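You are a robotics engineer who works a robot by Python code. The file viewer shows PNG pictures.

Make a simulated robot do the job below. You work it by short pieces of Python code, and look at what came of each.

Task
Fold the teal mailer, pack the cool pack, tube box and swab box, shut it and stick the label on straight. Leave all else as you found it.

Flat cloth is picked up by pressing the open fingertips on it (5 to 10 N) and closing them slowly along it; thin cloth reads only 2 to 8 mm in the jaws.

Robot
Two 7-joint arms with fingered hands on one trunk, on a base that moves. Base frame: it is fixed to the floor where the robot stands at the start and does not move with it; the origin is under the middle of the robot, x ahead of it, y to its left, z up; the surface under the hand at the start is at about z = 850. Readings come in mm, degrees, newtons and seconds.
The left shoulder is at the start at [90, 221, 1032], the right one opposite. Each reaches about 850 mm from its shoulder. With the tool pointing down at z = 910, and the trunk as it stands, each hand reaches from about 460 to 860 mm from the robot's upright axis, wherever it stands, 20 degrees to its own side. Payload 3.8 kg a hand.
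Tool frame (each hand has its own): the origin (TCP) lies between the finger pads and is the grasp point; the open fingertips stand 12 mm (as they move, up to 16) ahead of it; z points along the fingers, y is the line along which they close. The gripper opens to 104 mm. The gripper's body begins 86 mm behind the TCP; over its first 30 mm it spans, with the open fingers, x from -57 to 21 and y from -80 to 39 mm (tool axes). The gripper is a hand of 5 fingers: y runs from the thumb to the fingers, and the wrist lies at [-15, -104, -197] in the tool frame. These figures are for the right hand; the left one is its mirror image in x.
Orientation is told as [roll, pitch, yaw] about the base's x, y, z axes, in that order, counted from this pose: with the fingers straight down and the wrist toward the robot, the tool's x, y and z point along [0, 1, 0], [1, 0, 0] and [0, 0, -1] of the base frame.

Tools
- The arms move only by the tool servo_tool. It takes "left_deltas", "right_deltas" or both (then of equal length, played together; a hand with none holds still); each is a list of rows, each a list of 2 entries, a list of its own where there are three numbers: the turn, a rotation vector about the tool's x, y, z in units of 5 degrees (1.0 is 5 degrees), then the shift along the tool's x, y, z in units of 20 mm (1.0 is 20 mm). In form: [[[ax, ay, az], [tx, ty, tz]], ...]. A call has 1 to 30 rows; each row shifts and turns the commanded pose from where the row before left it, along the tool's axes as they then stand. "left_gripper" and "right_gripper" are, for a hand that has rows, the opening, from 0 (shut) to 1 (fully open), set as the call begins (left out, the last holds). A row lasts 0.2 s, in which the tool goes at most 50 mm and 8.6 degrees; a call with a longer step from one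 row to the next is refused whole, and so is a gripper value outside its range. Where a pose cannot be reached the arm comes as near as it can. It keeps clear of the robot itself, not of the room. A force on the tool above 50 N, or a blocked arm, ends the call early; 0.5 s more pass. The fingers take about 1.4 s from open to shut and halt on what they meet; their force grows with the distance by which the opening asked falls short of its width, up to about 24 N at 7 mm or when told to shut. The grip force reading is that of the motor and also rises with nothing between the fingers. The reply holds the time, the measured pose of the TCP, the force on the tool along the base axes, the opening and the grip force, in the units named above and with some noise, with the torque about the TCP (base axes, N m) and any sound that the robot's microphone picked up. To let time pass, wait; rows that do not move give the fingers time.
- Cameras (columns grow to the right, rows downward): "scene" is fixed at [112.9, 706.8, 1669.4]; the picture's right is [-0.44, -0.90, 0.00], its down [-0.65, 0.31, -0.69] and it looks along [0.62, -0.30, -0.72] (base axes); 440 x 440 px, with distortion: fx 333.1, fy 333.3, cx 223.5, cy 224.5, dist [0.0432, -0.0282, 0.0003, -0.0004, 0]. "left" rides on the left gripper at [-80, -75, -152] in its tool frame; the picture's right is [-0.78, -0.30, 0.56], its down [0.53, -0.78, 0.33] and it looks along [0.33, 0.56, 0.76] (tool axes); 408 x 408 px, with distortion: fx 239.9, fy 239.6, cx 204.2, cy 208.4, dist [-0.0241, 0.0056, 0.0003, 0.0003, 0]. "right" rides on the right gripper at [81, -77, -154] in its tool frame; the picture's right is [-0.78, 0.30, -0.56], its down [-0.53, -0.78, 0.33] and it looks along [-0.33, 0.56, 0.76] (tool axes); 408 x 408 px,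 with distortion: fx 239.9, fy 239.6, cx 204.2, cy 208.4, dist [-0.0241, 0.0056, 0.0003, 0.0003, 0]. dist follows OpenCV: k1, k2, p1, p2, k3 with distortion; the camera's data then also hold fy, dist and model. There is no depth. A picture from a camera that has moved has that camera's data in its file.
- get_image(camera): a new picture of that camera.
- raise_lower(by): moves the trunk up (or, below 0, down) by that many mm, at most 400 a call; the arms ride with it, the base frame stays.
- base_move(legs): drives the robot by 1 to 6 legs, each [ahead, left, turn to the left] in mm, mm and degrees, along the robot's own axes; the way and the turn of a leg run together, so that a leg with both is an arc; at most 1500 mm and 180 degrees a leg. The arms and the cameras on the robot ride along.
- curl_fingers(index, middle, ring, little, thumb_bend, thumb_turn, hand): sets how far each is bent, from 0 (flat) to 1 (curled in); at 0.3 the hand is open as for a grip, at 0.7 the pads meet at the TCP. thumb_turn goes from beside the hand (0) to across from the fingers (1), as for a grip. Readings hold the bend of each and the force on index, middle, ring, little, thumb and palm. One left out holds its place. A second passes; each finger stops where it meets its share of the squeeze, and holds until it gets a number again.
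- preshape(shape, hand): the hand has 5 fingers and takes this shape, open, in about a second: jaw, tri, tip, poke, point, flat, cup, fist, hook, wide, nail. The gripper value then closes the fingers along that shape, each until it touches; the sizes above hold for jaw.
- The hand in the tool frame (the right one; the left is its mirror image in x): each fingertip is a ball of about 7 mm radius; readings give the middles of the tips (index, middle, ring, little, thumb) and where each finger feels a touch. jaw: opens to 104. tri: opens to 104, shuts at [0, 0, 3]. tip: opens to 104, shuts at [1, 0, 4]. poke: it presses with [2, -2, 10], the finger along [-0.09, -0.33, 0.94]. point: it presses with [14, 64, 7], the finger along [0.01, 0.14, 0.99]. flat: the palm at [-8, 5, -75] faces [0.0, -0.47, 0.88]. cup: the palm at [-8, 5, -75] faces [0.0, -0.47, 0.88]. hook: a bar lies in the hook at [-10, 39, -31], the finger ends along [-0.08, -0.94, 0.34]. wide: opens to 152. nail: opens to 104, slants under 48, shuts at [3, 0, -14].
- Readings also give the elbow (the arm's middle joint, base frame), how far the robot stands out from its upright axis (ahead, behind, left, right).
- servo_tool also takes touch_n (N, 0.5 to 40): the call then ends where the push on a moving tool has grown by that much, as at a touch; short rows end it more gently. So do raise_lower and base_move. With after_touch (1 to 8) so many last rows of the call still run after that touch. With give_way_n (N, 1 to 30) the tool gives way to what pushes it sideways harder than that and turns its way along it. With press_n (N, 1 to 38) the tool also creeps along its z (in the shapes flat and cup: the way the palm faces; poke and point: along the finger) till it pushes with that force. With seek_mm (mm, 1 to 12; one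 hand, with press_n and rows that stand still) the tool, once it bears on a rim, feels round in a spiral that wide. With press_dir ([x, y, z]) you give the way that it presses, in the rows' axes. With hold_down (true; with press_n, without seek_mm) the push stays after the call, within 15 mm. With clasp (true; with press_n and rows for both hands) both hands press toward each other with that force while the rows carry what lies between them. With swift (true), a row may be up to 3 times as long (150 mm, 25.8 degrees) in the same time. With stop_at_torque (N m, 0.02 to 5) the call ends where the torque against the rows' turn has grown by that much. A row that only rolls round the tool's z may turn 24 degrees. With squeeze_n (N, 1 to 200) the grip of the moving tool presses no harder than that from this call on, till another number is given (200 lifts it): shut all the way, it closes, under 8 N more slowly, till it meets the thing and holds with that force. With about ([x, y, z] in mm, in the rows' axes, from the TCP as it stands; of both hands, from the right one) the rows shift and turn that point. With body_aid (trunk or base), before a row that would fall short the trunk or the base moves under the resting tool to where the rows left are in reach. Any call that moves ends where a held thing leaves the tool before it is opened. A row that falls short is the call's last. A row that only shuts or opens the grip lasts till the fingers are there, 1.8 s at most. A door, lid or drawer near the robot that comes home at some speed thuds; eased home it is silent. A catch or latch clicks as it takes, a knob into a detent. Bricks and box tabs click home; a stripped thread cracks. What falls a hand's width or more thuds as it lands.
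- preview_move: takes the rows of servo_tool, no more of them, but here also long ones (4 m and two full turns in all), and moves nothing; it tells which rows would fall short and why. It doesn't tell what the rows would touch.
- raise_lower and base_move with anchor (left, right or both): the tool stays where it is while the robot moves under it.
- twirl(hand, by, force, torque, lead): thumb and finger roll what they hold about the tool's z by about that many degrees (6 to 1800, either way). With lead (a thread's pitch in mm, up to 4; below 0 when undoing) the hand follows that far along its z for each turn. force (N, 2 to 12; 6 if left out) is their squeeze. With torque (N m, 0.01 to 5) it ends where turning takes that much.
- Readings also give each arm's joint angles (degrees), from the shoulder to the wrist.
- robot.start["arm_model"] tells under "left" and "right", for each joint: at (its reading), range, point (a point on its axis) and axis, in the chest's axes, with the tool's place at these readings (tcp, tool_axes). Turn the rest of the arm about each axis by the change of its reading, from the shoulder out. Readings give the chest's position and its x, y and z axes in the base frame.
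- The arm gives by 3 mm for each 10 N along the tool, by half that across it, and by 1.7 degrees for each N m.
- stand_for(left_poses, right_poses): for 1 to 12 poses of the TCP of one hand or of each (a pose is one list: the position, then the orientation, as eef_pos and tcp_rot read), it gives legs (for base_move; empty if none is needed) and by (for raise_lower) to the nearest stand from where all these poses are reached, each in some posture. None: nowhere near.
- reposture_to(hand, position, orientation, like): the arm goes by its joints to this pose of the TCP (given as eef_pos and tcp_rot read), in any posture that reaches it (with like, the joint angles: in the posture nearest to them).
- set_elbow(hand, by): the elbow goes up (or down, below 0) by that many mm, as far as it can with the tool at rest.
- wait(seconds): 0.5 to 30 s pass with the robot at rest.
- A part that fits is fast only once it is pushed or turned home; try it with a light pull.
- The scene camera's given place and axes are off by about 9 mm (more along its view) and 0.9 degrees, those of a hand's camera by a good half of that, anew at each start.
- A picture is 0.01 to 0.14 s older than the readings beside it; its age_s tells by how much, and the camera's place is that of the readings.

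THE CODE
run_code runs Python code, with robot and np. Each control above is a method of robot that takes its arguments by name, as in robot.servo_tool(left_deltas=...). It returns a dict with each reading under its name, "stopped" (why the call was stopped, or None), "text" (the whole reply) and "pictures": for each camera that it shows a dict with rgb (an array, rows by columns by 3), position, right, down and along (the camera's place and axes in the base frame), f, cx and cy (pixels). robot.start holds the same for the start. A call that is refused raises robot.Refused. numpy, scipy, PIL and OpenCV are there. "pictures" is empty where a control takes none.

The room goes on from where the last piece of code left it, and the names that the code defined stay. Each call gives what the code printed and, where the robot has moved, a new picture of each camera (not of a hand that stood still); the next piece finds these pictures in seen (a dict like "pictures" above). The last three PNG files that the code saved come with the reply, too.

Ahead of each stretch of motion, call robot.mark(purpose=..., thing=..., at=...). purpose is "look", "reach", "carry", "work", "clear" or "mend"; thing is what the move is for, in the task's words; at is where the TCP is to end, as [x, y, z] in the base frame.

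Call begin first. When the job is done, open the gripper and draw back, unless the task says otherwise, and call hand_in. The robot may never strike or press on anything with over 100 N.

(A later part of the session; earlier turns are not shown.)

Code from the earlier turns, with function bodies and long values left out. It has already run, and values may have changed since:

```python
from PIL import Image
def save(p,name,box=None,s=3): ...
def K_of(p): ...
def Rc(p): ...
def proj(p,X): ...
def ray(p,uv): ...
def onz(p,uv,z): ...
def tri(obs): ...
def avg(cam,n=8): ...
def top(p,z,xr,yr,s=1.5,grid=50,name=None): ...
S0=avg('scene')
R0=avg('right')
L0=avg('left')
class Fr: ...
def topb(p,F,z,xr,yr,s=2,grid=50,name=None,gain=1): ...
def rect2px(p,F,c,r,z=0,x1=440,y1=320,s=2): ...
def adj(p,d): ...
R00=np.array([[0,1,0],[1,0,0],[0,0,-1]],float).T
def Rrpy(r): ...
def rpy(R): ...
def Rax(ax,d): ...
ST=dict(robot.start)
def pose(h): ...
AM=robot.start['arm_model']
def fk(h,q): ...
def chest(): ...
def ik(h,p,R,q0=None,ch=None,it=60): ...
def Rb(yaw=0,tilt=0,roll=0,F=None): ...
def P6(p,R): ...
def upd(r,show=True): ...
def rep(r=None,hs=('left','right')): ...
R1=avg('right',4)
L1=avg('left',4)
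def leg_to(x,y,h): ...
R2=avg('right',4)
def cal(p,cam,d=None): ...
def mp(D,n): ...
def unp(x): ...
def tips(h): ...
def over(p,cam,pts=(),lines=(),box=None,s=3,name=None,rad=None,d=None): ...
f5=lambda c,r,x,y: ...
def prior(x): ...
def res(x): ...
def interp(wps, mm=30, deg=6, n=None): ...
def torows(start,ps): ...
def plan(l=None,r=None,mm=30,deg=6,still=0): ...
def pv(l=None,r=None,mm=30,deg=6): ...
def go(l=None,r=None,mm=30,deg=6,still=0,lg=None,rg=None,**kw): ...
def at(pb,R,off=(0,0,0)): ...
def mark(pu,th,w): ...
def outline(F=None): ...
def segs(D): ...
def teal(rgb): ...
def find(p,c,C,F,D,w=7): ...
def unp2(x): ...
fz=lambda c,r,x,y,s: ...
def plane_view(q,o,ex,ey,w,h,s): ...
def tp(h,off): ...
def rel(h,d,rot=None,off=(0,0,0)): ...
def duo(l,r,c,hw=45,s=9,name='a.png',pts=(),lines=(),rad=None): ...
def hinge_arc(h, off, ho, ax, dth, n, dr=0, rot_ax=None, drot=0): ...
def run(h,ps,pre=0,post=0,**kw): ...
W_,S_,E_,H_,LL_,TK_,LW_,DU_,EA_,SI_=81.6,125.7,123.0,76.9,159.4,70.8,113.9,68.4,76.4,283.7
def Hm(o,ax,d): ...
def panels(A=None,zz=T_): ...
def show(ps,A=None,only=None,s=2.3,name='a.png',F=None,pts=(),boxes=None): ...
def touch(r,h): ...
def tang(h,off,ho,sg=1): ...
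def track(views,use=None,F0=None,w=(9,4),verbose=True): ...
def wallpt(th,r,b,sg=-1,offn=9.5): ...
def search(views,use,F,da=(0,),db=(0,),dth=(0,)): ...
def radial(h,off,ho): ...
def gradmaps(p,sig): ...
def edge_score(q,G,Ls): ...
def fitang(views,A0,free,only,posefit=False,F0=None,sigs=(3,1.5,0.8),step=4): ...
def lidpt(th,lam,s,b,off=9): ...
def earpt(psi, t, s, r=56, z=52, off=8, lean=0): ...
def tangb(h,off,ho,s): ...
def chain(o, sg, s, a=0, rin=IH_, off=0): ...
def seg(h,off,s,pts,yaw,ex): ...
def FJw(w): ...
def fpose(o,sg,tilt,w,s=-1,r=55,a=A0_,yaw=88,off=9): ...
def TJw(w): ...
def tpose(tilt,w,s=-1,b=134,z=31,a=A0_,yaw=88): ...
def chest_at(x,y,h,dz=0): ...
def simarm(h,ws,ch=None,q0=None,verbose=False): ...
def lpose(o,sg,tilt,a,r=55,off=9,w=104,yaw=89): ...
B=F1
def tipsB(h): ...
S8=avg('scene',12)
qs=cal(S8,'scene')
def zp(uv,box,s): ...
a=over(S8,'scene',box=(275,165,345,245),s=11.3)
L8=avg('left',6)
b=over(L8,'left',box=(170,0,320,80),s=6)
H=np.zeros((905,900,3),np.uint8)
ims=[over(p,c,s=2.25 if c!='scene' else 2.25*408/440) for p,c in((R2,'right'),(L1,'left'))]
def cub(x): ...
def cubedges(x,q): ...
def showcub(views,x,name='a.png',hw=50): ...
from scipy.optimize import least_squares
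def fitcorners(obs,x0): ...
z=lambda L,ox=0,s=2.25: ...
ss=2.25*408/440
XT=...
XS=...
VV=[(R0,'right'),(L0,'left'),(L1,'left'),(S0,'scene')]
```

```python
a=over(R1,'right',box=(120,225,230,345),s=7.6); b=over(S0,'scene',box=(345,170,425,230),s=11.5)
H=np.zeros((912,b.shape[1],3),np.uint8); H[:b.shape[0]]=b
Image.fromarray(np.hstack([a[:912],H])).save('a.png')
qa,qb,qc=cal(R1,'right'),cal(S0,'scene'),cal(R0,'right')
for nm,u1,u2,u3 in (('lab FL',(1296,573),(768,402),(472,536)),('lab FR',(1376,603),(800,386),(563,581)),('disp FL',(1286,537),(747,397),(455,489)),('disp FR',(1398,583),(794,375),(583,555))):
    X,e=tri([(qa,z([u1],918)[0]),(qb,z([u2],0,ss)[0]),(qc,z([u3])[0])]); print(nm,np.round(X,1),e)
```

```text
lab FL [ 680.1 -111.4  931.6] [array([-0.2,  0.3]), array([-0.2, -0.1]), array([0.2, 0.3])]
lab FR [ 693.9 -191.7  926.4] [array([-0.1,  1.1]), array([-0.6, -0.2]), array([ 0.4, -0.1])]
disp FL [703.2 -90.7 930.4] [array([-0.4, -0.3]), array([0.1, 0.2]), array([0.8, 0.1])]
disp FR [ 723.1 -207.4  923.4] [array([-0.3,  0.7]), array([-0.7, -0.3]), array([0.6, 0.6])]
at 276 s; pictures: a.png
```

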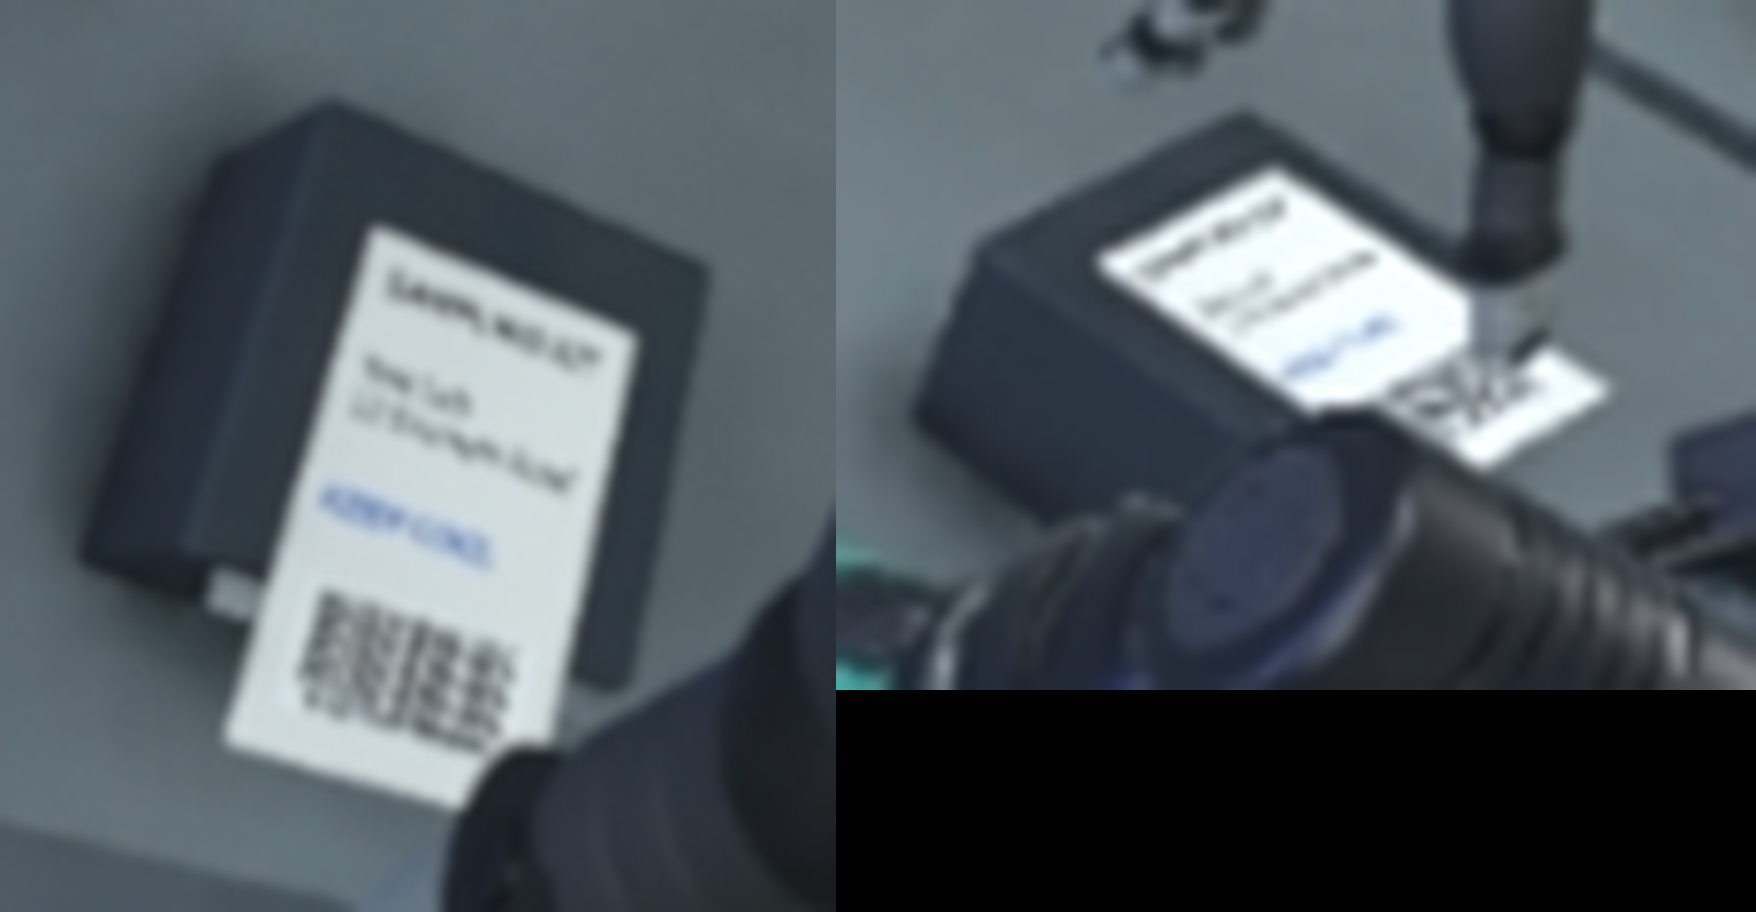

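```python
def Rw(yaw,tilt=0,roll=0): return Rax('z',yaw)@Rax('y',-tilt)@Rax('x',roll)@R00
HG=np.array([85,0,78.])
def lidR(lam): return Rax('y',-lam)
def flappose(F,s,lam,dl,gam,eps=15,d=50,ss_=112):
    p=HG+lidR(lam)@np.array([-d*np.sin(np.radians(dl)),s*(114+d*np.cos(np.radians(dl))),ss_])
    R=F.R@lidR(lam)@Rax('z',s*gam)@Rax('x',-s*(90-eps))@R00
    return (F.w(p),R)
def tuckpt(lam,phi,r,b,off=0):
    l=np.radians(lam); u=np.radians(lam+phi)
    return HG+np.array([-LL_*np.sin(l)-r*np.sin(u)+off*np.cos(u),b,LL_*np.cos(l)+r*np.cos(u)+off*np.sin(u)])
def bestik(h,w,ch,seeds):
    rg=np.array(AM[h]['range']); best=None
    for q0 in seeds:
        q,e,pts=ik(h,*w,q0=q0,ch=ch); m=np.minimum(q-rg[:,0],rg[:,1]-q)
        c=(round(e),int(m.min()),int(m.argmin())+1)
        if best is None or (c[0],-c[1])<(best[0][0],-best[0][1]): best=(c,q,pts)
    return best
SEEDS=[[30,40,-30,100,90,-60,-50],[30,30,-10,90,60,-20,0],[40,20,0,80,0,0,0],[20,40,-20,90,120,-40,-90],[50,30,-30,60,90,-30,40],[10,50,10,90,90,30,-40]]
for st,bx in [((240,400,10),(740,430,10)),((240,400,10),(780,440,10)),((250,360,15),(760,440,12))]:
    ch=chest_at(*st); F=Fr(*bx,850); print('stand',st,'box',bx)
    T={'cool-79':('left',(np.array([821,826,862.]),Rw(-79))),'cool101':('left',(np.array([821,826,862.]),Rw(101))),
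       'placeL':('left',(F.w([30,0,16]),Rb(0,0,F=F))),'tube':('right',(np.array([754,41,864.]),Rw(1.5))),'swab':('right',(np.array([871,29,863.]),Rw(12.7))),
       'placeR':('right',(F.w([-30,0,16]),Rb(0,0,F=F))),
       'flap0':('left',flappose(F,1,10,0,10)),'flap45':('left',flappose(F,1,8,45,42)),'flap90':('left',flappose(F,1,8,92,72)),'flap90b':('left',flappose(F,1,36,92,72)),
       'flap0R':('right',flappose(F,-1,10,0,10)),'flap90R':('right',flappose(F,-1,8,92,72)),'flap90bR':('right',flappose(F,-1,36,92,72)),
       'tuck0':('right',(F.w(tuckpt(36,0,52,-30)),Rb(0,50,F=F))),'tuck1':('right',(F.w(tuckpt(36,100,52,-30)),Rb(0,110,F=F))),
       'stop':('left',(F.w([112,70,35]),Rb(-90,20,F=F))),'close':('right',(F.w([-51,20,124]),Rb(0,26,F=F))),
       'label':('right',(np.array([565,-168,930.]),Rw(9,75))),'labelP':('right',(F.w([-50,-15,100]),Rb(0,75,F=F)))}
    for k,(h,w) in T.items():
        c,q,pts=bestik(h,w,ch,SEEDS); print('  ',k,c,np.round(q).astype(int).tolist(),'elb',np.round(pts[3]).astype(int).tolist())
```

```text
stand (240, 400, 10) box (740, 430, 10)
   cool-79 (33, 8, 4) [81, 21, -43, 10, 82, -88, -106] elb [472, 783, 1103]
   cool101 (0, 18, 6) [67, 3, -13, 35, -25, -97, 92] elb [499, 682, 1063]
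   placeL (0, 30, 6) [64, 12, -73, 89, 23, -85, 69] elb [478, 702, 1032]
   tube (0, 31, 4) [-29, 72, 23, 113, 54, -51, 31] elb [343, -90, 1102]
   swab (0, 64, 4) [42, 70, -41, 80, 74, -48, 1] elb [449, -56, 1099]
   placeR (0, 27, 4) [54, 37, -66, 117, 24, -87, 68] elb [531, 75, 1020]
   flap0 (0, 35, 4) [26, 46, -24, 108, 81, -21, 45] elb [297, 841, 989]
   flap45 (0, 15, 4) [3, 12, -16, 129, -9, -38, 97] elb [240, 679, 892]
   flap90 (0, 15, 2) [3, -7, -36, 120, 109, 60, -47] elb [256, 576, 892]
   flap90b (0, 26, 2) [-1, 3, -39, 103, 66, 60, 9] elb [224, 623, 887]
   flap0R (0, 43, 4) [16, 52, -7, 100, 116, -32, 13] elb [416, -21, 1005]
   flap90R (0, 12, 4) [2, 17, -24, 132, 130, 62, -44] elb [337, 122, 896]
   flap90bR (0, 29, 4) [-10, 14, -23, 114, 70, 50, 17] elb [273, 124, 898]
   tuck0 (17, 1, 4) [15, 9, -34, 143, -36, -72, 30] elb [389, 174, 897]
   tuck1 (0, 41, 4) [4, 22, -39, 102, 38, 69, -44] elb [343, 105, 901]
   stop (0, 33, 2) [70, 10, -51, 35, 105, -74, -83] elb [497, 703, 1071]
   close (0, 8, 4) [16, 11, -41, 135, -26, -87, 37] elb [394, 166, 899]
   label (0, 13, 1) [-53, 31, 47, 82, 15, 69, 47] elb [153, -9, 1040]
   labelP (0, 24, 4) [-11, 20, -36, 119, 68, 44, -72] elb [273, 99, 905]
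stand (240, 400, 10) box (780, 440, 10)
   cool-79 (33, 8, 4) [81, 21, -43, 10, 82, -88, -106] elb [472, 783, 1103]
   cool101 (0, 18, 6) [67, 3, -13, 35, -25, -97, 92] elb [499, 682, 1063]
   placeL (0, 32, 2) [67, 9, -73, 79, 26, -79, 65] elb [489, 691, 1047]
   tube (0, 31, 4) [-29, 72, 23, 113, 54, -51, 31] elb [343, -90, 1102]
   swab (0, 64, 4) [42, 70, -41, 80, 74, -48, 1] elb [449, -56, 1099]
   placeR (0, 32, 6) [58, 34, -67, 108, 26, -83, 66] elb [546, 91, 1030]
   flap0 (0, 45, 4) [33, 40, -26, 98, 87, -24, 36] elb [331, 825, 986]
   flap45 (0, 23, 4) [10, 11, -15, 121, -6, -37, 96] elb [277, 683, 895]
   flap90 (0, 14, 2) [10, -9, -32, 113, 112, 58, -47] elb [290, 576, 896]
   flap90b (0, 25, 2) [6, 2, -37, 97, 69, 58, 10] elb [258, 623, 888]
   flap0R (0, 53, 4) [25, 35, -2, 91, 99, -45, 17] elb [450, 44, 966]
   flap90R (0, 20, 4) [5, 2, -17, 124, 130, 52, -55] elb [338, 194, 888]
   flap90bR (0, 35, 2) [-2, 12, -24, 108, 73, 49, 17] elb [310, 139, 892]
   tuck0 (0, 4, 4) [16, 6, -28, 139, -29, -67, 25] elb [393, 187, 898]
   tuck1 (0, 42, 2) [11, 19, -40, 95, 40, 68, -43] elb [376, 122, 902]
   stop (21, 21, 4) [73, 3, -39, 23, 93, -76, -88] elb [522, 651, 1119]
   close (0, 16, 4) [22, 10, -39, 128, -21, -84, 37] elb [421, 176, 908]
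   label (0, 13, 1) [-53, 31, 47, 82, 15, 69, 47] elb [153, -9, 1040]
   labelP (0, 30, 4) [-3, 18, -36, 114, 72, 42, -73] elb [308, 114, 898]
stand (250, 360, 15) box (760, 440, 12)
   cool-79 (52, 8, 4) [82, 19, -45, 10, 82, -87, -108] elb [456, 753, 1106]
   cool101 (3, 8, 4) [79, -1, -15, 11, -23, -84, 94] elb [507, 649, 1123]
   placeL (0, 34, 6) [65, 12, -73, 86, 26, -81, 65] elb [464, 683, 1038]
   tube (0, 22, 4) [-35, 62, 32, 121, 47, -58, 33] elb [350, -113, 1070]
   swab (0, 52, 4) [14, 72, -13, 91, 66, -50, 10] elb [456, -96, 1088]
   placeR (0, 27, 6) [55, 34, -67, 113, 24, -88, 70] elb [575, 76, 1022]
   flap0 (0, 43, 4) [31, 41, -24, 100, 92, -27, 31] elb [296, 792, 984]
   flap45 (0, 20, 4) [8, 15, -15, 124, -2, -37, 96] elb [247, 660, 897]
   flap90 (0, 17, 2) [6, -6, -33, 118, 115, 57, -49] elb [264, 548, 892]
   flap90b (0, 27, 2) [1, 4, -37, 102, 68, 56, 11] elb [226, 590, 887]
   flap0R (0, 42, 4) [16, 53, -9, 102, 113, -27, 17] elb [462, -47, 1009]
   flap90R (0, 15, 4) [0, 0, -19, 129, 123, 53, -53] elb [335, 165, 887]
   flap90bR (0, 32, 4) [-7, 12, -25, 112, 71, 53, 15] elb [317, 102, 894]
   tuck0 (0, 1, 4) [12, 4, -33, 143, -37, -69, 26] elb [400, 167, 893]
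   tuck1 (0, 41, 2) [7, 19, -39, 99, 39, 69, -47] elb [388, 91, 899]
   stop (12, 19, 4) [74, 3, -45, 22, 99, -78, -90] elb [510, 629, 1121]
   close (0, 13, 4) [19, 8, -41, 131, -28, -88, 38] elb [432, 159, 901]
   label (0, 12, 1) [-53, 16, 54, 90, 6, 67, 51] elb [151, 0, 1024]
   labelP (0, 27, 4) [-7, 17, -38, 116, 69, 46, -76] elb [319, 83, 898]
at 276 s; pictures: none, as the robot has not moved
```

```python
x0,y0,h0=ST['robot x, y, heading']; stN=(240,400,10.)
def before(p,R):
    Rz=Rax('z',h0-stN[2]); return (np.array([x0,y0,0])+Rz@(p-[stN[0],stN[1],0]),Rz@R)
Fg=Fr(755,430,10,850)
pl,Rl=pose('left'); pb=B.l(pl)+[0,-1.5,0]; Rlb=B.R.T@Rl
wlN=before(Fg.w(pb+[0,0,-1.0]),Fg.R@Rlb)
wrN=before(np.array([690,120,1000.]),Rw(4,5))
wr1=[at([-10,-40,34],Rb(84,2,9)),at([-22,-48,70],Rb(83,0,2)),at([-32,-55,112],Rb(78,0,0))]
wr2=[at([-70,-150,135],Rb(40,0)),wrN]
a1=interp([pose('right')]+wr1,mm=22,deg=6); a2=interp([wr1[-1]]+wr2,mm=32,deg=8)
l2=interp([pose('left'),wlN],n=len(a2))
rows=dict(right_deltas=torows(pose('right'),a1+a2),left_deltas=torows(pose('left'),[pose('left')]*len(a1)+l2))
print(len(a1),len(a2),np.round(B.l(wlN[0])),np.round(rpy(B.R.T@wlN[1])),np.round(B.l(wrN[0])),leg_to(*stN))
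t=robot.preview_move(**rows)['text']; print(t)
if 'every row' in t:
    mark('clear','teal mailer',wrN)
    r=upd(robot.servo_tool(**rows,right_gripper=0.7))
    print(touch(r,'left'),ST['right_joint angles'])
```

```text
5 12 [ 47. 119.  23.] [ -0.  -1. -97.] [-124. -273.  150.] [100.02534536114304, 183.90020704410443, -29.0]
every row is in reach
left fingertips at the last pose, as now bent (base frame): [[588.0, 545.0, 871.0], [601.0, 555.0, 870.0], [614.0, 565.0, 874.0], [625.0, 575.0, 886.0], [579.0, 563.0, 870.0]]
right fingertips at the last pose, as now bent (base frame): [[784.0, 192.0, 991.0], [794.0, 178.0, 991.0], [801.0, 164.0, 995.0], [813.0, 153.0, 1008.0], [722.0, 145.0, 988.0]]
  | left joints allow a turn about the tool's z of: [120.0, -150.0]
  | right joints allow a turn about the tool's z of: [60.0, -10.0]
l t279.8 B [ 46.7 115.6  24.5] rpy [ -0.2  -1.2 -96.7] F [-2.3  0.2  5.3] w 10.4 ff [9.9, 6.2, 1.1, 0.8, 17.9, 0.0] elb z 1013.3
r t279.8 B [-123.6 -274.7  142.6] rpy [ -0.1  -4.1 -13.7] F [ 0.6 -0.4 -0.1] w 71.6 ff [0.0, 0.1, 0.0, 0.0, 0.0, 0.0] elb z 1316.6
['left_touch: [[-7.2, 8.3, 2.8], [10.0, 7.5, 2.7], [26.7, 5.0, -2.0], [41.1, 3.9, -14.4], [-1.3, -2.3, 2.0]]'] [33.0, 122.0, -37.7, 138.8, 65.9, -35.6, 60.2]
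at 280 s; pictures: scene, right, left
```

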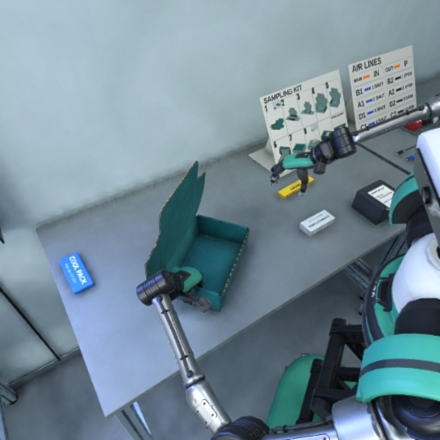

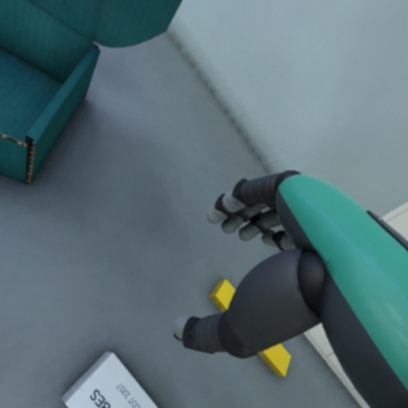

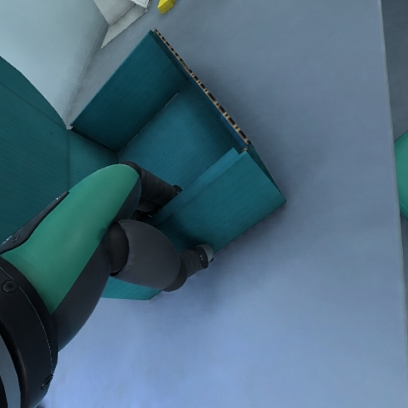

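```python
mark('carry','teal mailer',(Fg.w(pb),None))
r=upd(robot.base_move(legs=[leg_to(*stN)])); print(ST['robot x, y, heading'],ST['left_eef_pos'],ST['left_tcp_rot'],ST['right_eef_pos'])
L7=avg('left',3); R7=avg('right',3); S7=avg('scene',5); V=[(S7,'scene'),(L7,'left'),(R7,'right')]
A5=dict(front=86,back=87,lid=12,or_=90,sr=90,ir=90,ol=90,sl=90,il=90,efr=90,ebr=90,efl=90,ebl=90)
pl,Rl=pose('left'); th0=rpy(Rl)[2]+89; o=pl-Rax('z',th0)@pb
F0=Fr(o[0],o[1],th0,850); print(F0.o,th0)
ONB=['or','ol','front','back','lid','tuck','dl','dr']
show([(S7,'scene'),(L7,'left')],A5,F=F0,name='b.png',boxes=[(110,130,310,330),(0,0,408,408)],only=ONB)
```

```text
l t281.7 B [134.5   3.8  24.3] rpy [-1.000e-01 -1.000e+00 -1.254e+02] F [1.5 1.2 3.4] w 10.1 ff [10.3, 6.6, 0.7, 0.0, 18.7, 0.0] elb z 1017.6
r t281.7 B [-203.2 -256.4  141.7] rpy [  0.1  -4.1 -42.3] F [-0.7 -0.5 -0.4] w 71.6 ff [0.1, 0.0, 0.0, 0.1, 0.0, 0.1] elb z 1311.6
[234.0, 404.8, 10.3] [728.3, 544.3, 874.3] [-0.1, -1.0, -78.4] [688.1, 119.8, 991.7]
[753.34995653 428.882962   850.        ] 10.599999999999994
at 282 s; pictures: scene, right, left, b.png
```

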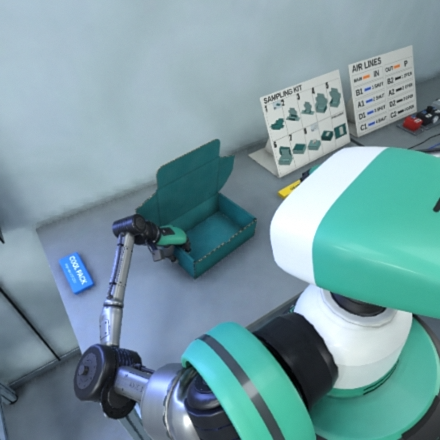

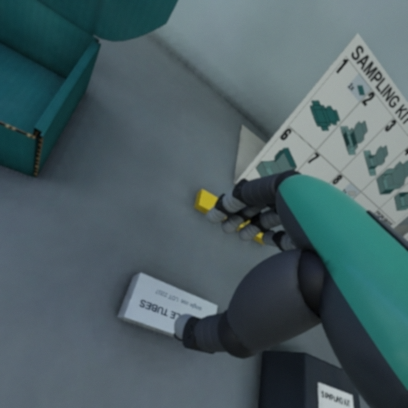

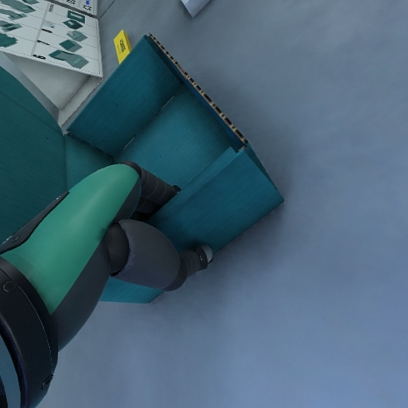

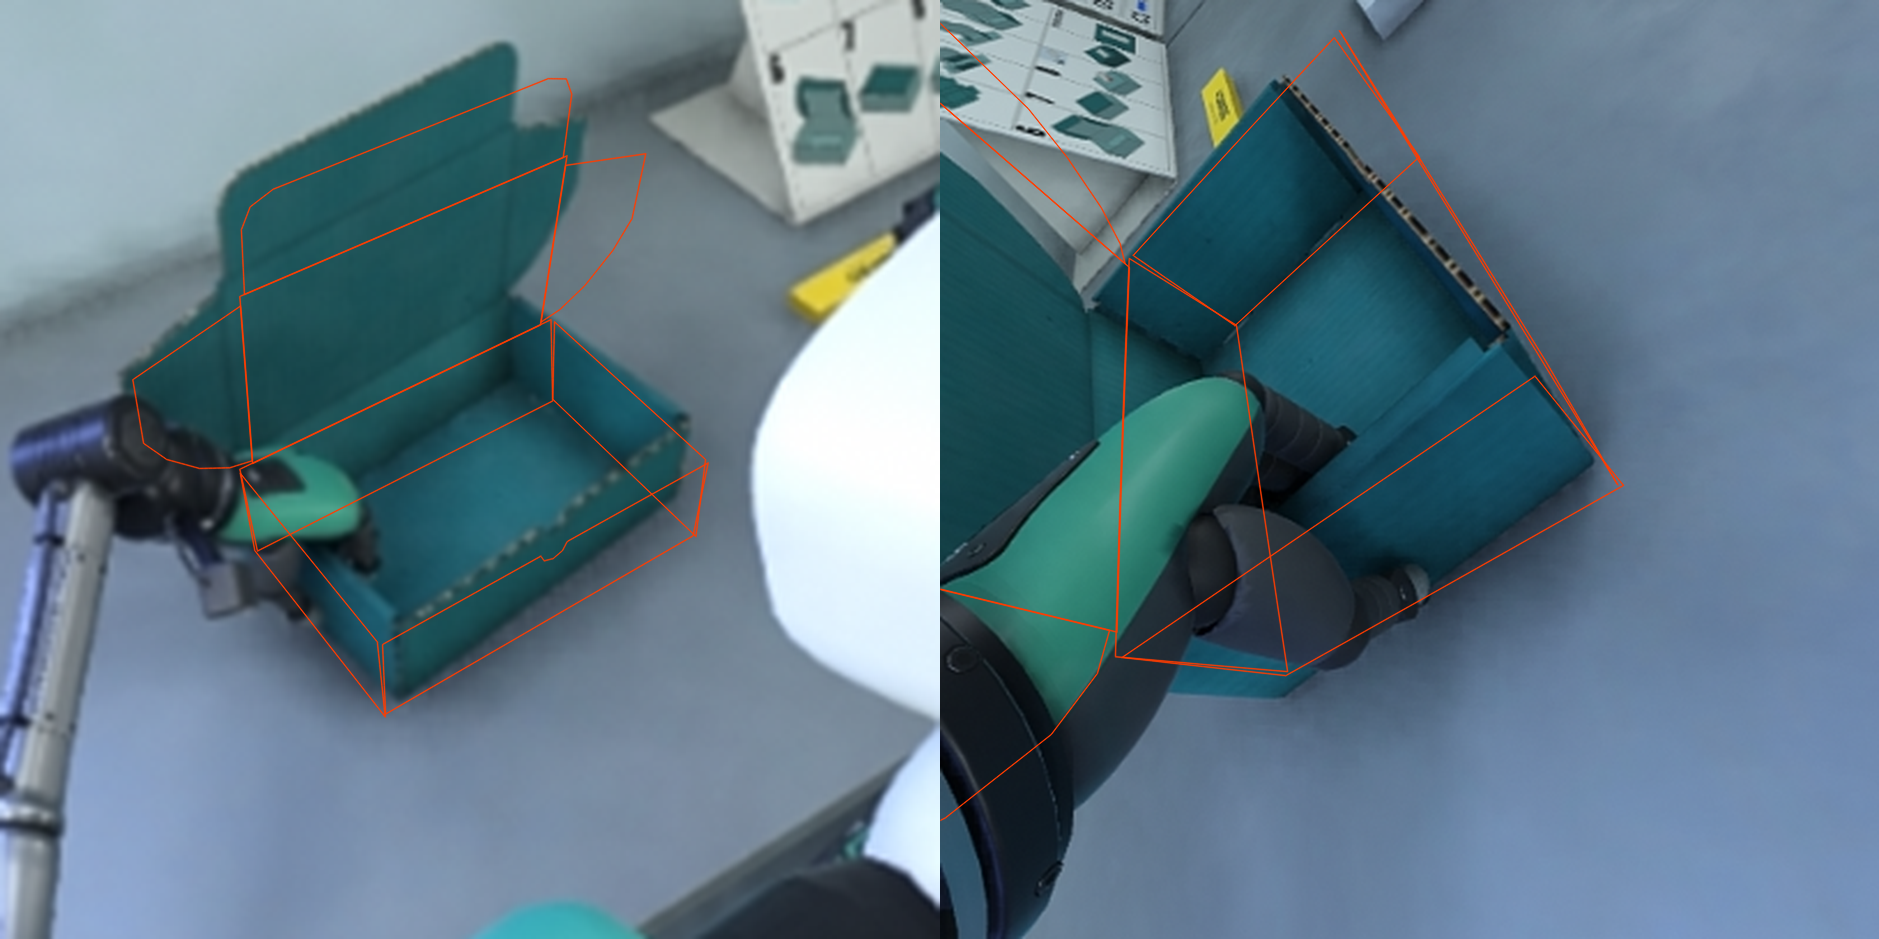

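```python
c0=F0.w([0,120,0]); best=None
th=F0.th+6.5; o=c0+F0.R@[10,0,0]-Rax('z',th)@[0,120,0]
_,F1=fitang(V,A5,[],['or','ol','front','back'],F0=Fr(o[0],o[1],th,850),posefit=True,sigs=(2.5,1.5,0.8),step=4)
A5,_=fitang(V,A5,['lid','dl','dr'],['lid','tuck','dl','dr'],F0=F1,step=4)
A5,_=fitang(V,A5,['front','back'],['front','back'],F0=F1,step=2,sigs=(1.5,0.8))
print(F1.o,F1.th)
show([(S7,'scene'),(L7,'left')],A5,F=F1,name='b.png',boxes=[(110,130,310,330),(0,0,408,408)],only=ONB)
show([(R7,'right')],A5,F=F1,name='a.png',boxes=[(0,0,200,200)],only=ONB)
B=F1; rep()
```

```text
{} [-5.4 -4.4  0. ] 0.63
{'lid': 9.2, 'dl': 2.7, 'dr': -6.7} [0. 0. 0.] 0.0
{'front': 86.1, 'back': 85.2} [0. 0. 0.] 0.0
[772.5385458  428.14713589 850.        ] 17.73110877339915
l t281.7 B [ -6.8 124.1  24.3] rpy [ -0.1  -1.  -96.1] F [0.7 1.8 3.4] w 10.1 ff [10.3, 6.6, 0.7, 0.0, 18.7, 0.0] elb z 1017.6
r t281.7 B [-174.3 -268.   141.7] rpy [  0.1  -4.1 -13. ] F [-0.3 -0.7 -0.4] w 71.6 ff [0.1, 0.0, 0.0, 0.1, 0.0, 0.1] elb z 1311.6
at 282 s; pictures: b.png, a.png
```

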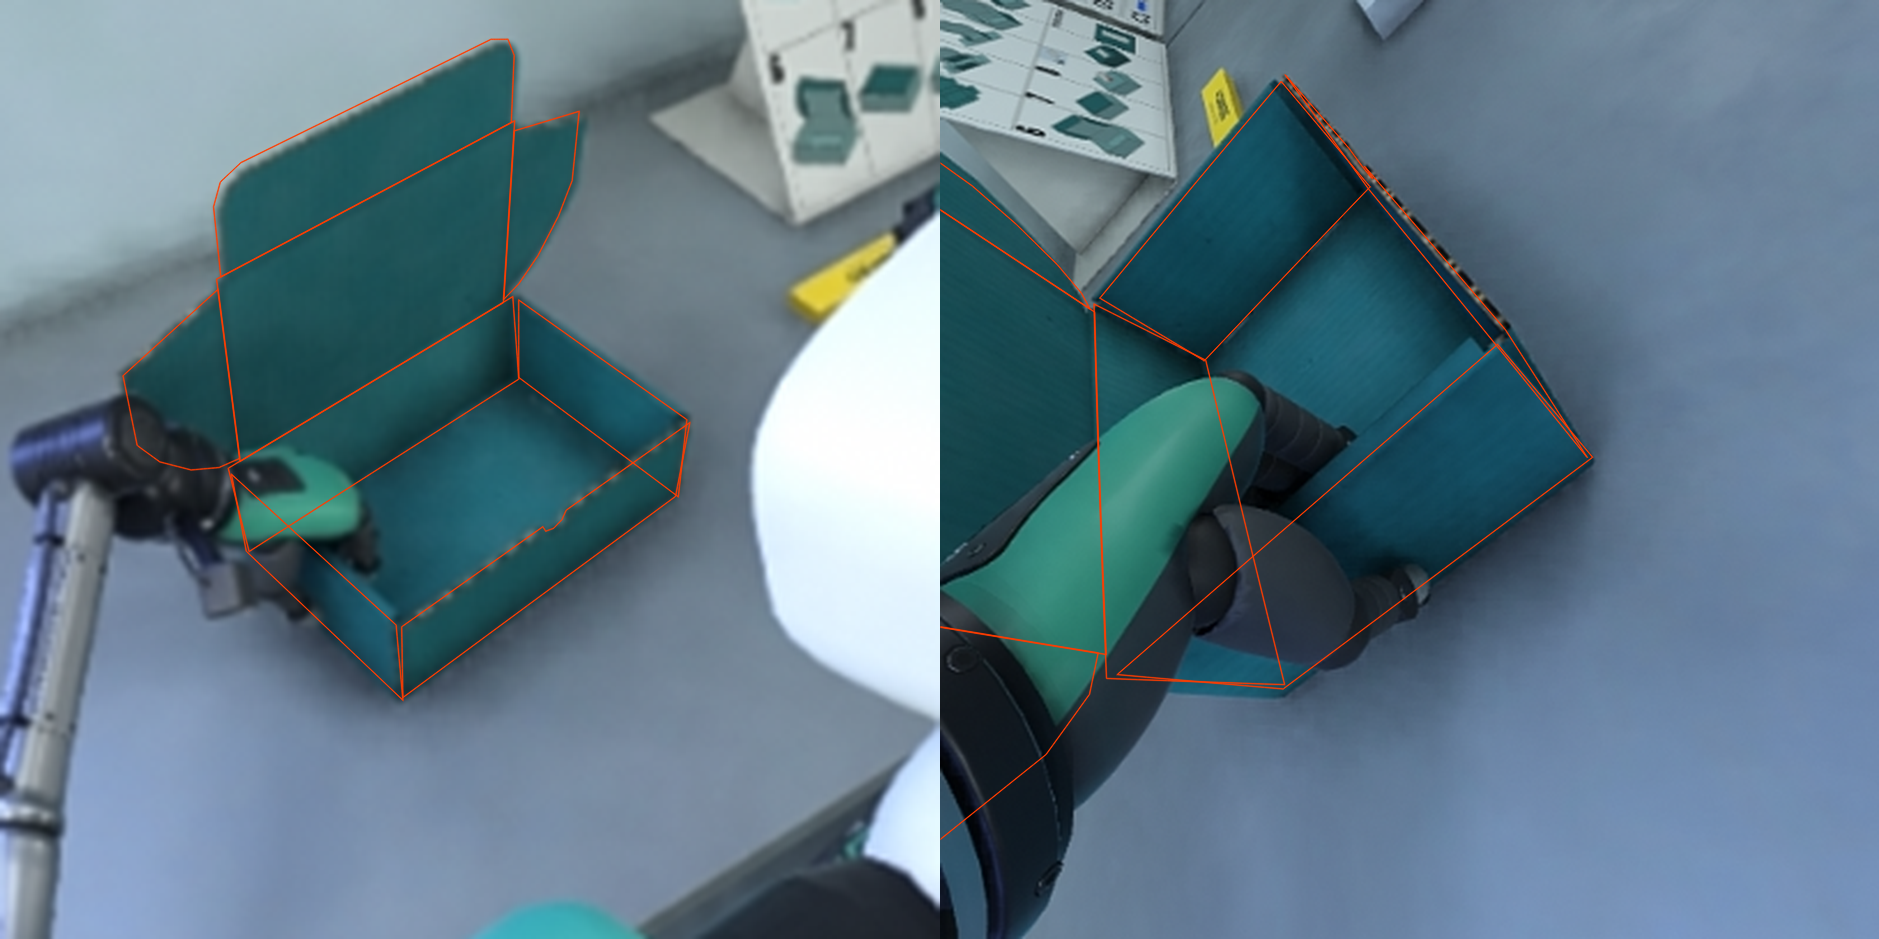

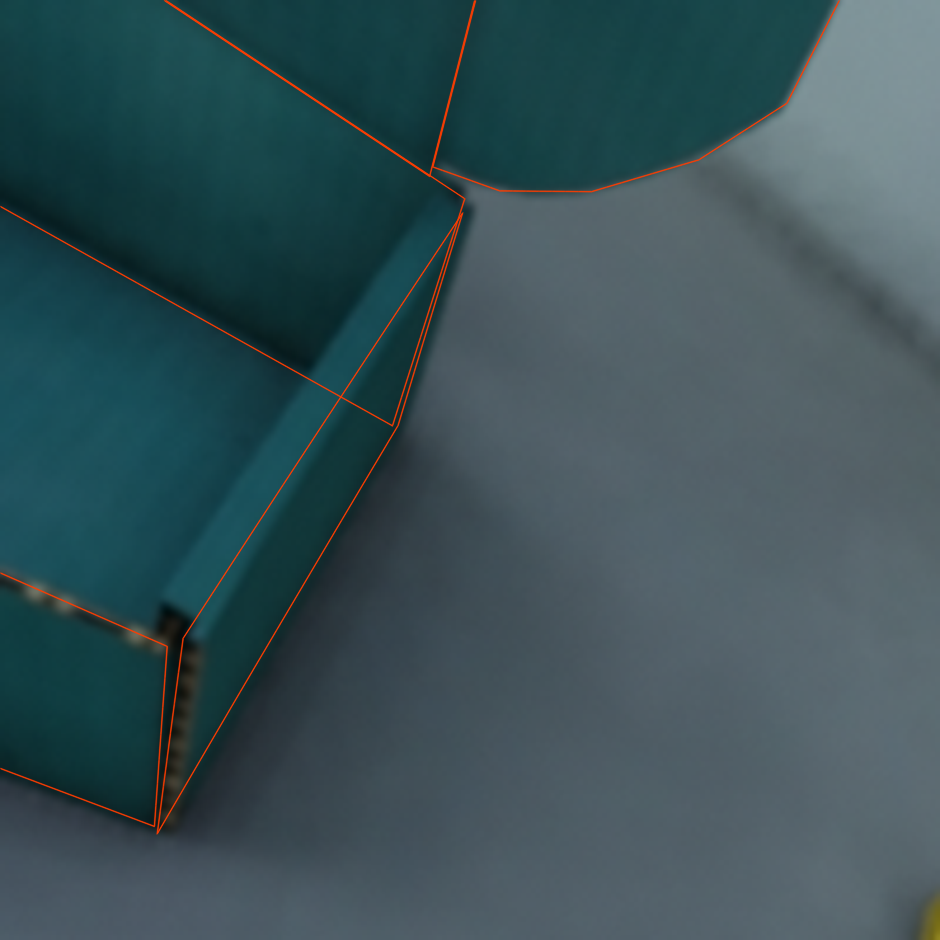

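```python
CP=np.array([821,826,850.]); 
for roll in (-10,-15,-20,-25):
  for dx in (0,-10):
    R=Rw(-79,0,-roll); p=CP+Rax('z',11)@[dx,0,13]
    print(roll,dx,simarm('left',[(np.array([740,640,960.]),Rw(-82,0,8)),(p+[-10,0,50],R),(p,R)],verbose=False),np.round(p+R@[15,-104,-197]))
print(ST['left_joint angles'])
```

```text
-10 0 [(0, 28, 6), (0, 18, 4), (13, 18, 4)] [ 782.  924. 1060.]
-10 -10 [(0, 28, 6), (0, 25, 6), (4, 5, 4)] [ 772.  922. 1060.]
-15 0 [(0, 28, 6), (0, 29, 6), (0, 16, 4)] [ 765.  921. 1057.]
-15 -10 [(0, 28, 6), (0, 29, 6), (0, 29, 4)] [ 756.  919. 1057.]
-20 0 [(0, 28, 6), (0, 33, 6), (0, 34, 4)] [ 749.  918. 1053.]
-20 -10 [(0, 28, 6), (0, 33, 6), (0, 37, 6)] [ 739.  916. 1053.]
-25 0 [(0, 28, 6), (0, 37, 6), (0, 41, 6)] [ 733.  915. 1048.]
-25 -10 [(0, 28, 6), (0, 38, 6), (0, 41, 6)] [ 723.  913. 1048.]
[54.2, 27.7, -46.6, 83.8, 80.3, -78.5, -51.3]
at 282 s; pictures: none, as the robot has not moved
```

```python
pl,Rl=pose('left')
w=(pl+[6,0,-0.5],Rax('z',-11)@Rl)
mark('carry','teal mailer',w)
r=go([w],None,mm=10,deg=3)
pl,Rl=pose('left')
w=(pl+[0,0,6],Rl)
mark('clear','teal mailer',w)
r=go([w],None,mm=3,lg=0.45,still=1)
L7=avg('left',3); R7=avg('right',3); S7=avg('scene',5); V=[(S7,'scene'),(L7,'left'),(R7,'right')]
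th=B.th-11; o=pl*[1,1,0]+[0,0,850]-Rax('z',th)@[-6.8,124,0]
_,F1=fitang(V,A5,[],['or','ol','front','back'],F0=Fr(o[0],o[1],th,850),posefit=True,sigs=(2.5,1.5,0.8),step=4)
print(F1.o,F1.th)
show([(S7,'scene'),(L7,'left')],A5,F=F1,name='b.png',boxes=[(110,130,310,330),(0,0,408,408)],only=ONB)
```

```text
| left joints allow a turn about the tool's z of: [100.0, -160.0]
l t282.8 B [ -0.9 125.2  23.7] rpy [  -0.2   -1.3 -106.6] F [-0.1  0.7  3.1] w 9.4 ff [13.6, 5.7, 0.0, 0.1, 19.5, 0.0] elb z 1025.1
r t282.8 B [-174.4 -267.6  142.1] rpy [  0.   -4.1 -13. ] F [-0.9 -0.1 -0.2] w 71.6 ff [0.1, 0.0, 0.1, 0.0, 0.1, 0.1] elb z 1313.5
  err left [ 0.2  2.9 -0.1] 0.6
  | left joints allow a turn about the tool's z of: [110.0, -140.0]
l t284.4 B [ -0.  124.2  29.5] rpy [  -0.2   -1.3 -107.1] F [-0.6  0.2 -0.3] w 46.6 ff [0.0, 0.1, 0.1, 0.0, 0.0, 0.0] elb z 1026.1
r t284.4 B [-174.1 -267.5  142. ] rpy [ -0.1  -3.9 -13.1] F [ 0.4 -0.2  0.8] w 71.6 ff [0.0, 0.0, 0.0, 0.0, 0.1, 0.0] elb z 1313.0
  err left [ 0.8 -1.  -0.2] 0.5
{} [16.3  0.9  0. ] 6.12
[770.93022217 427.54116839 850.        ] 12.852380854594514
at 284 s; pictures: scene, left, b.png
```

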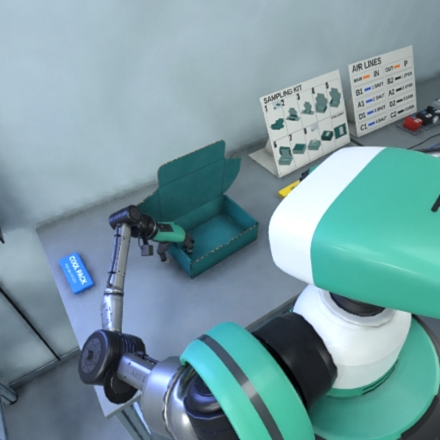

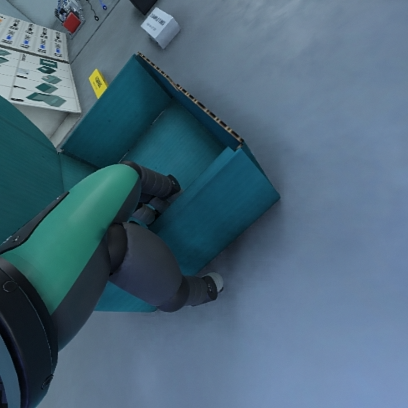

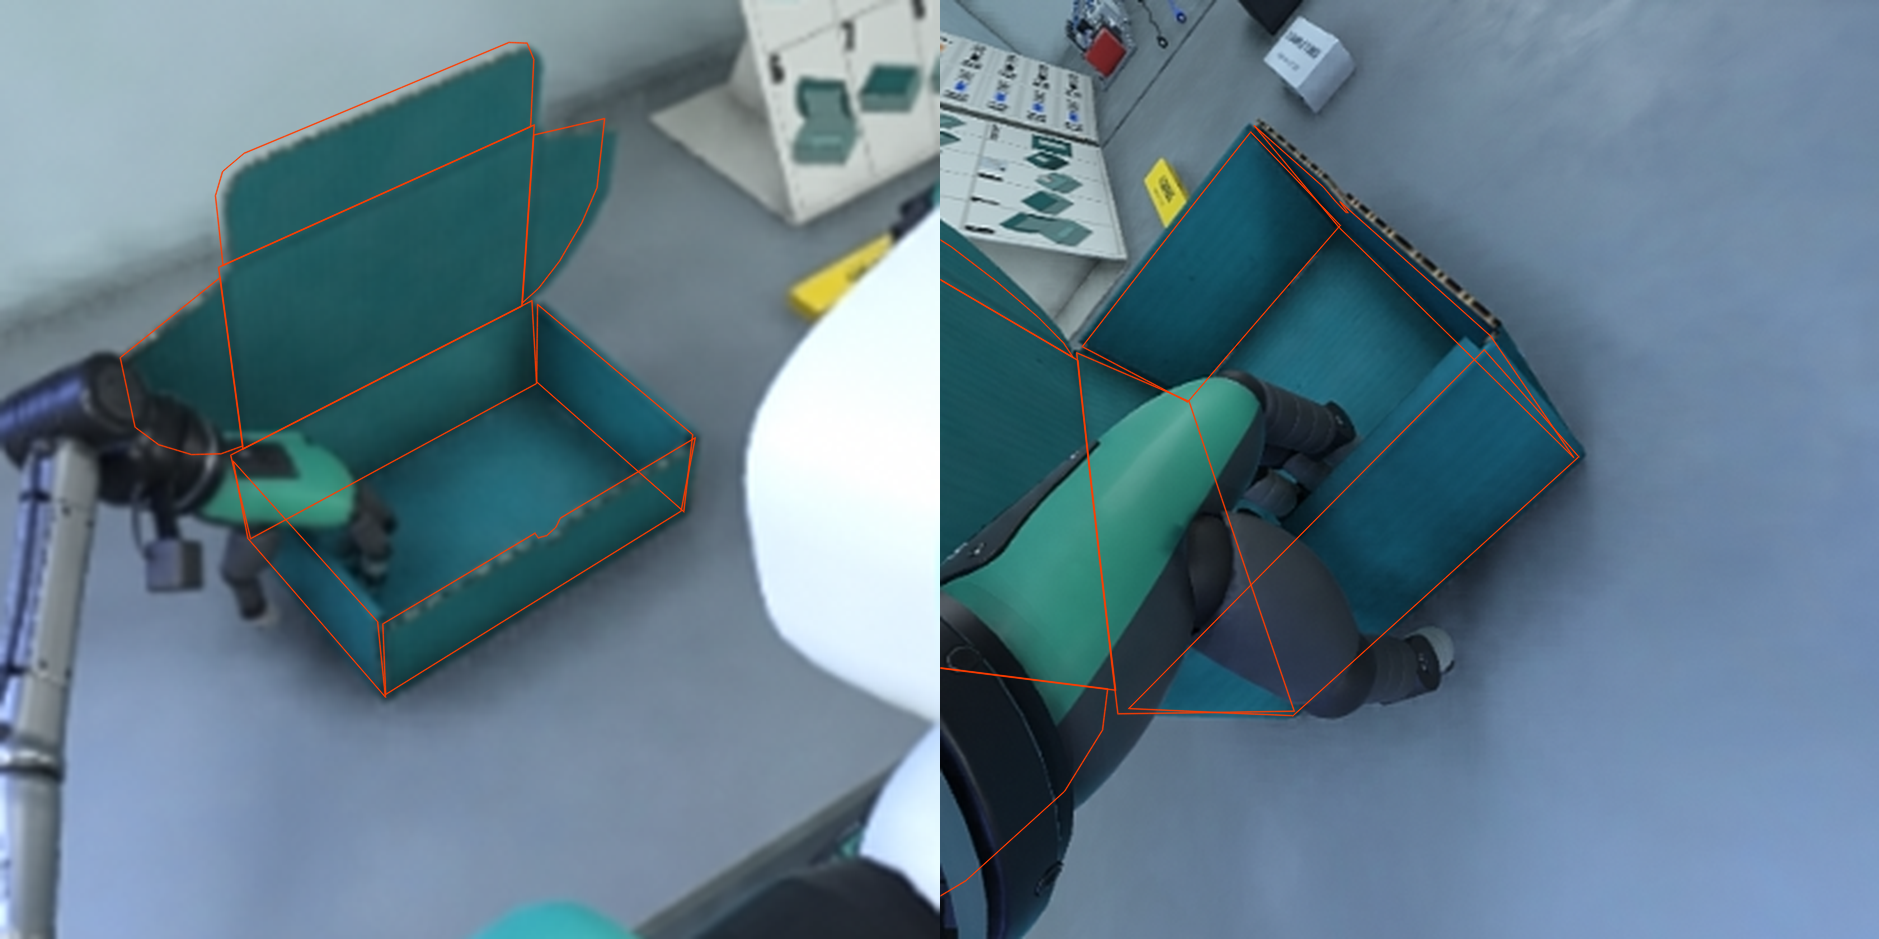

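```python
B=F1
print([l for l in r['text'].split('\n') if 'heard' in l])
L8=avg('left',12); S8=avg('scene',12); R8=avg('right',8)
a=over(L8,'left',box=(195,120,275,200),s=11.3); b=over(S8,'scene',box=(150,215,230,295),s=11.3)
a=np.clip(a.astype(float)*1.8,0,255).astype(np.uint8); b=np.clip(b.astype(float)*1.5,0,255).astype(np.uint8)
Image.fromarray(np.hstack([a[:900],b[:900]])).save('a.png')
save(R8,'b.png',s=2.2)
```

```text
[]
at 284 s; pictures: a.png, b.png
```

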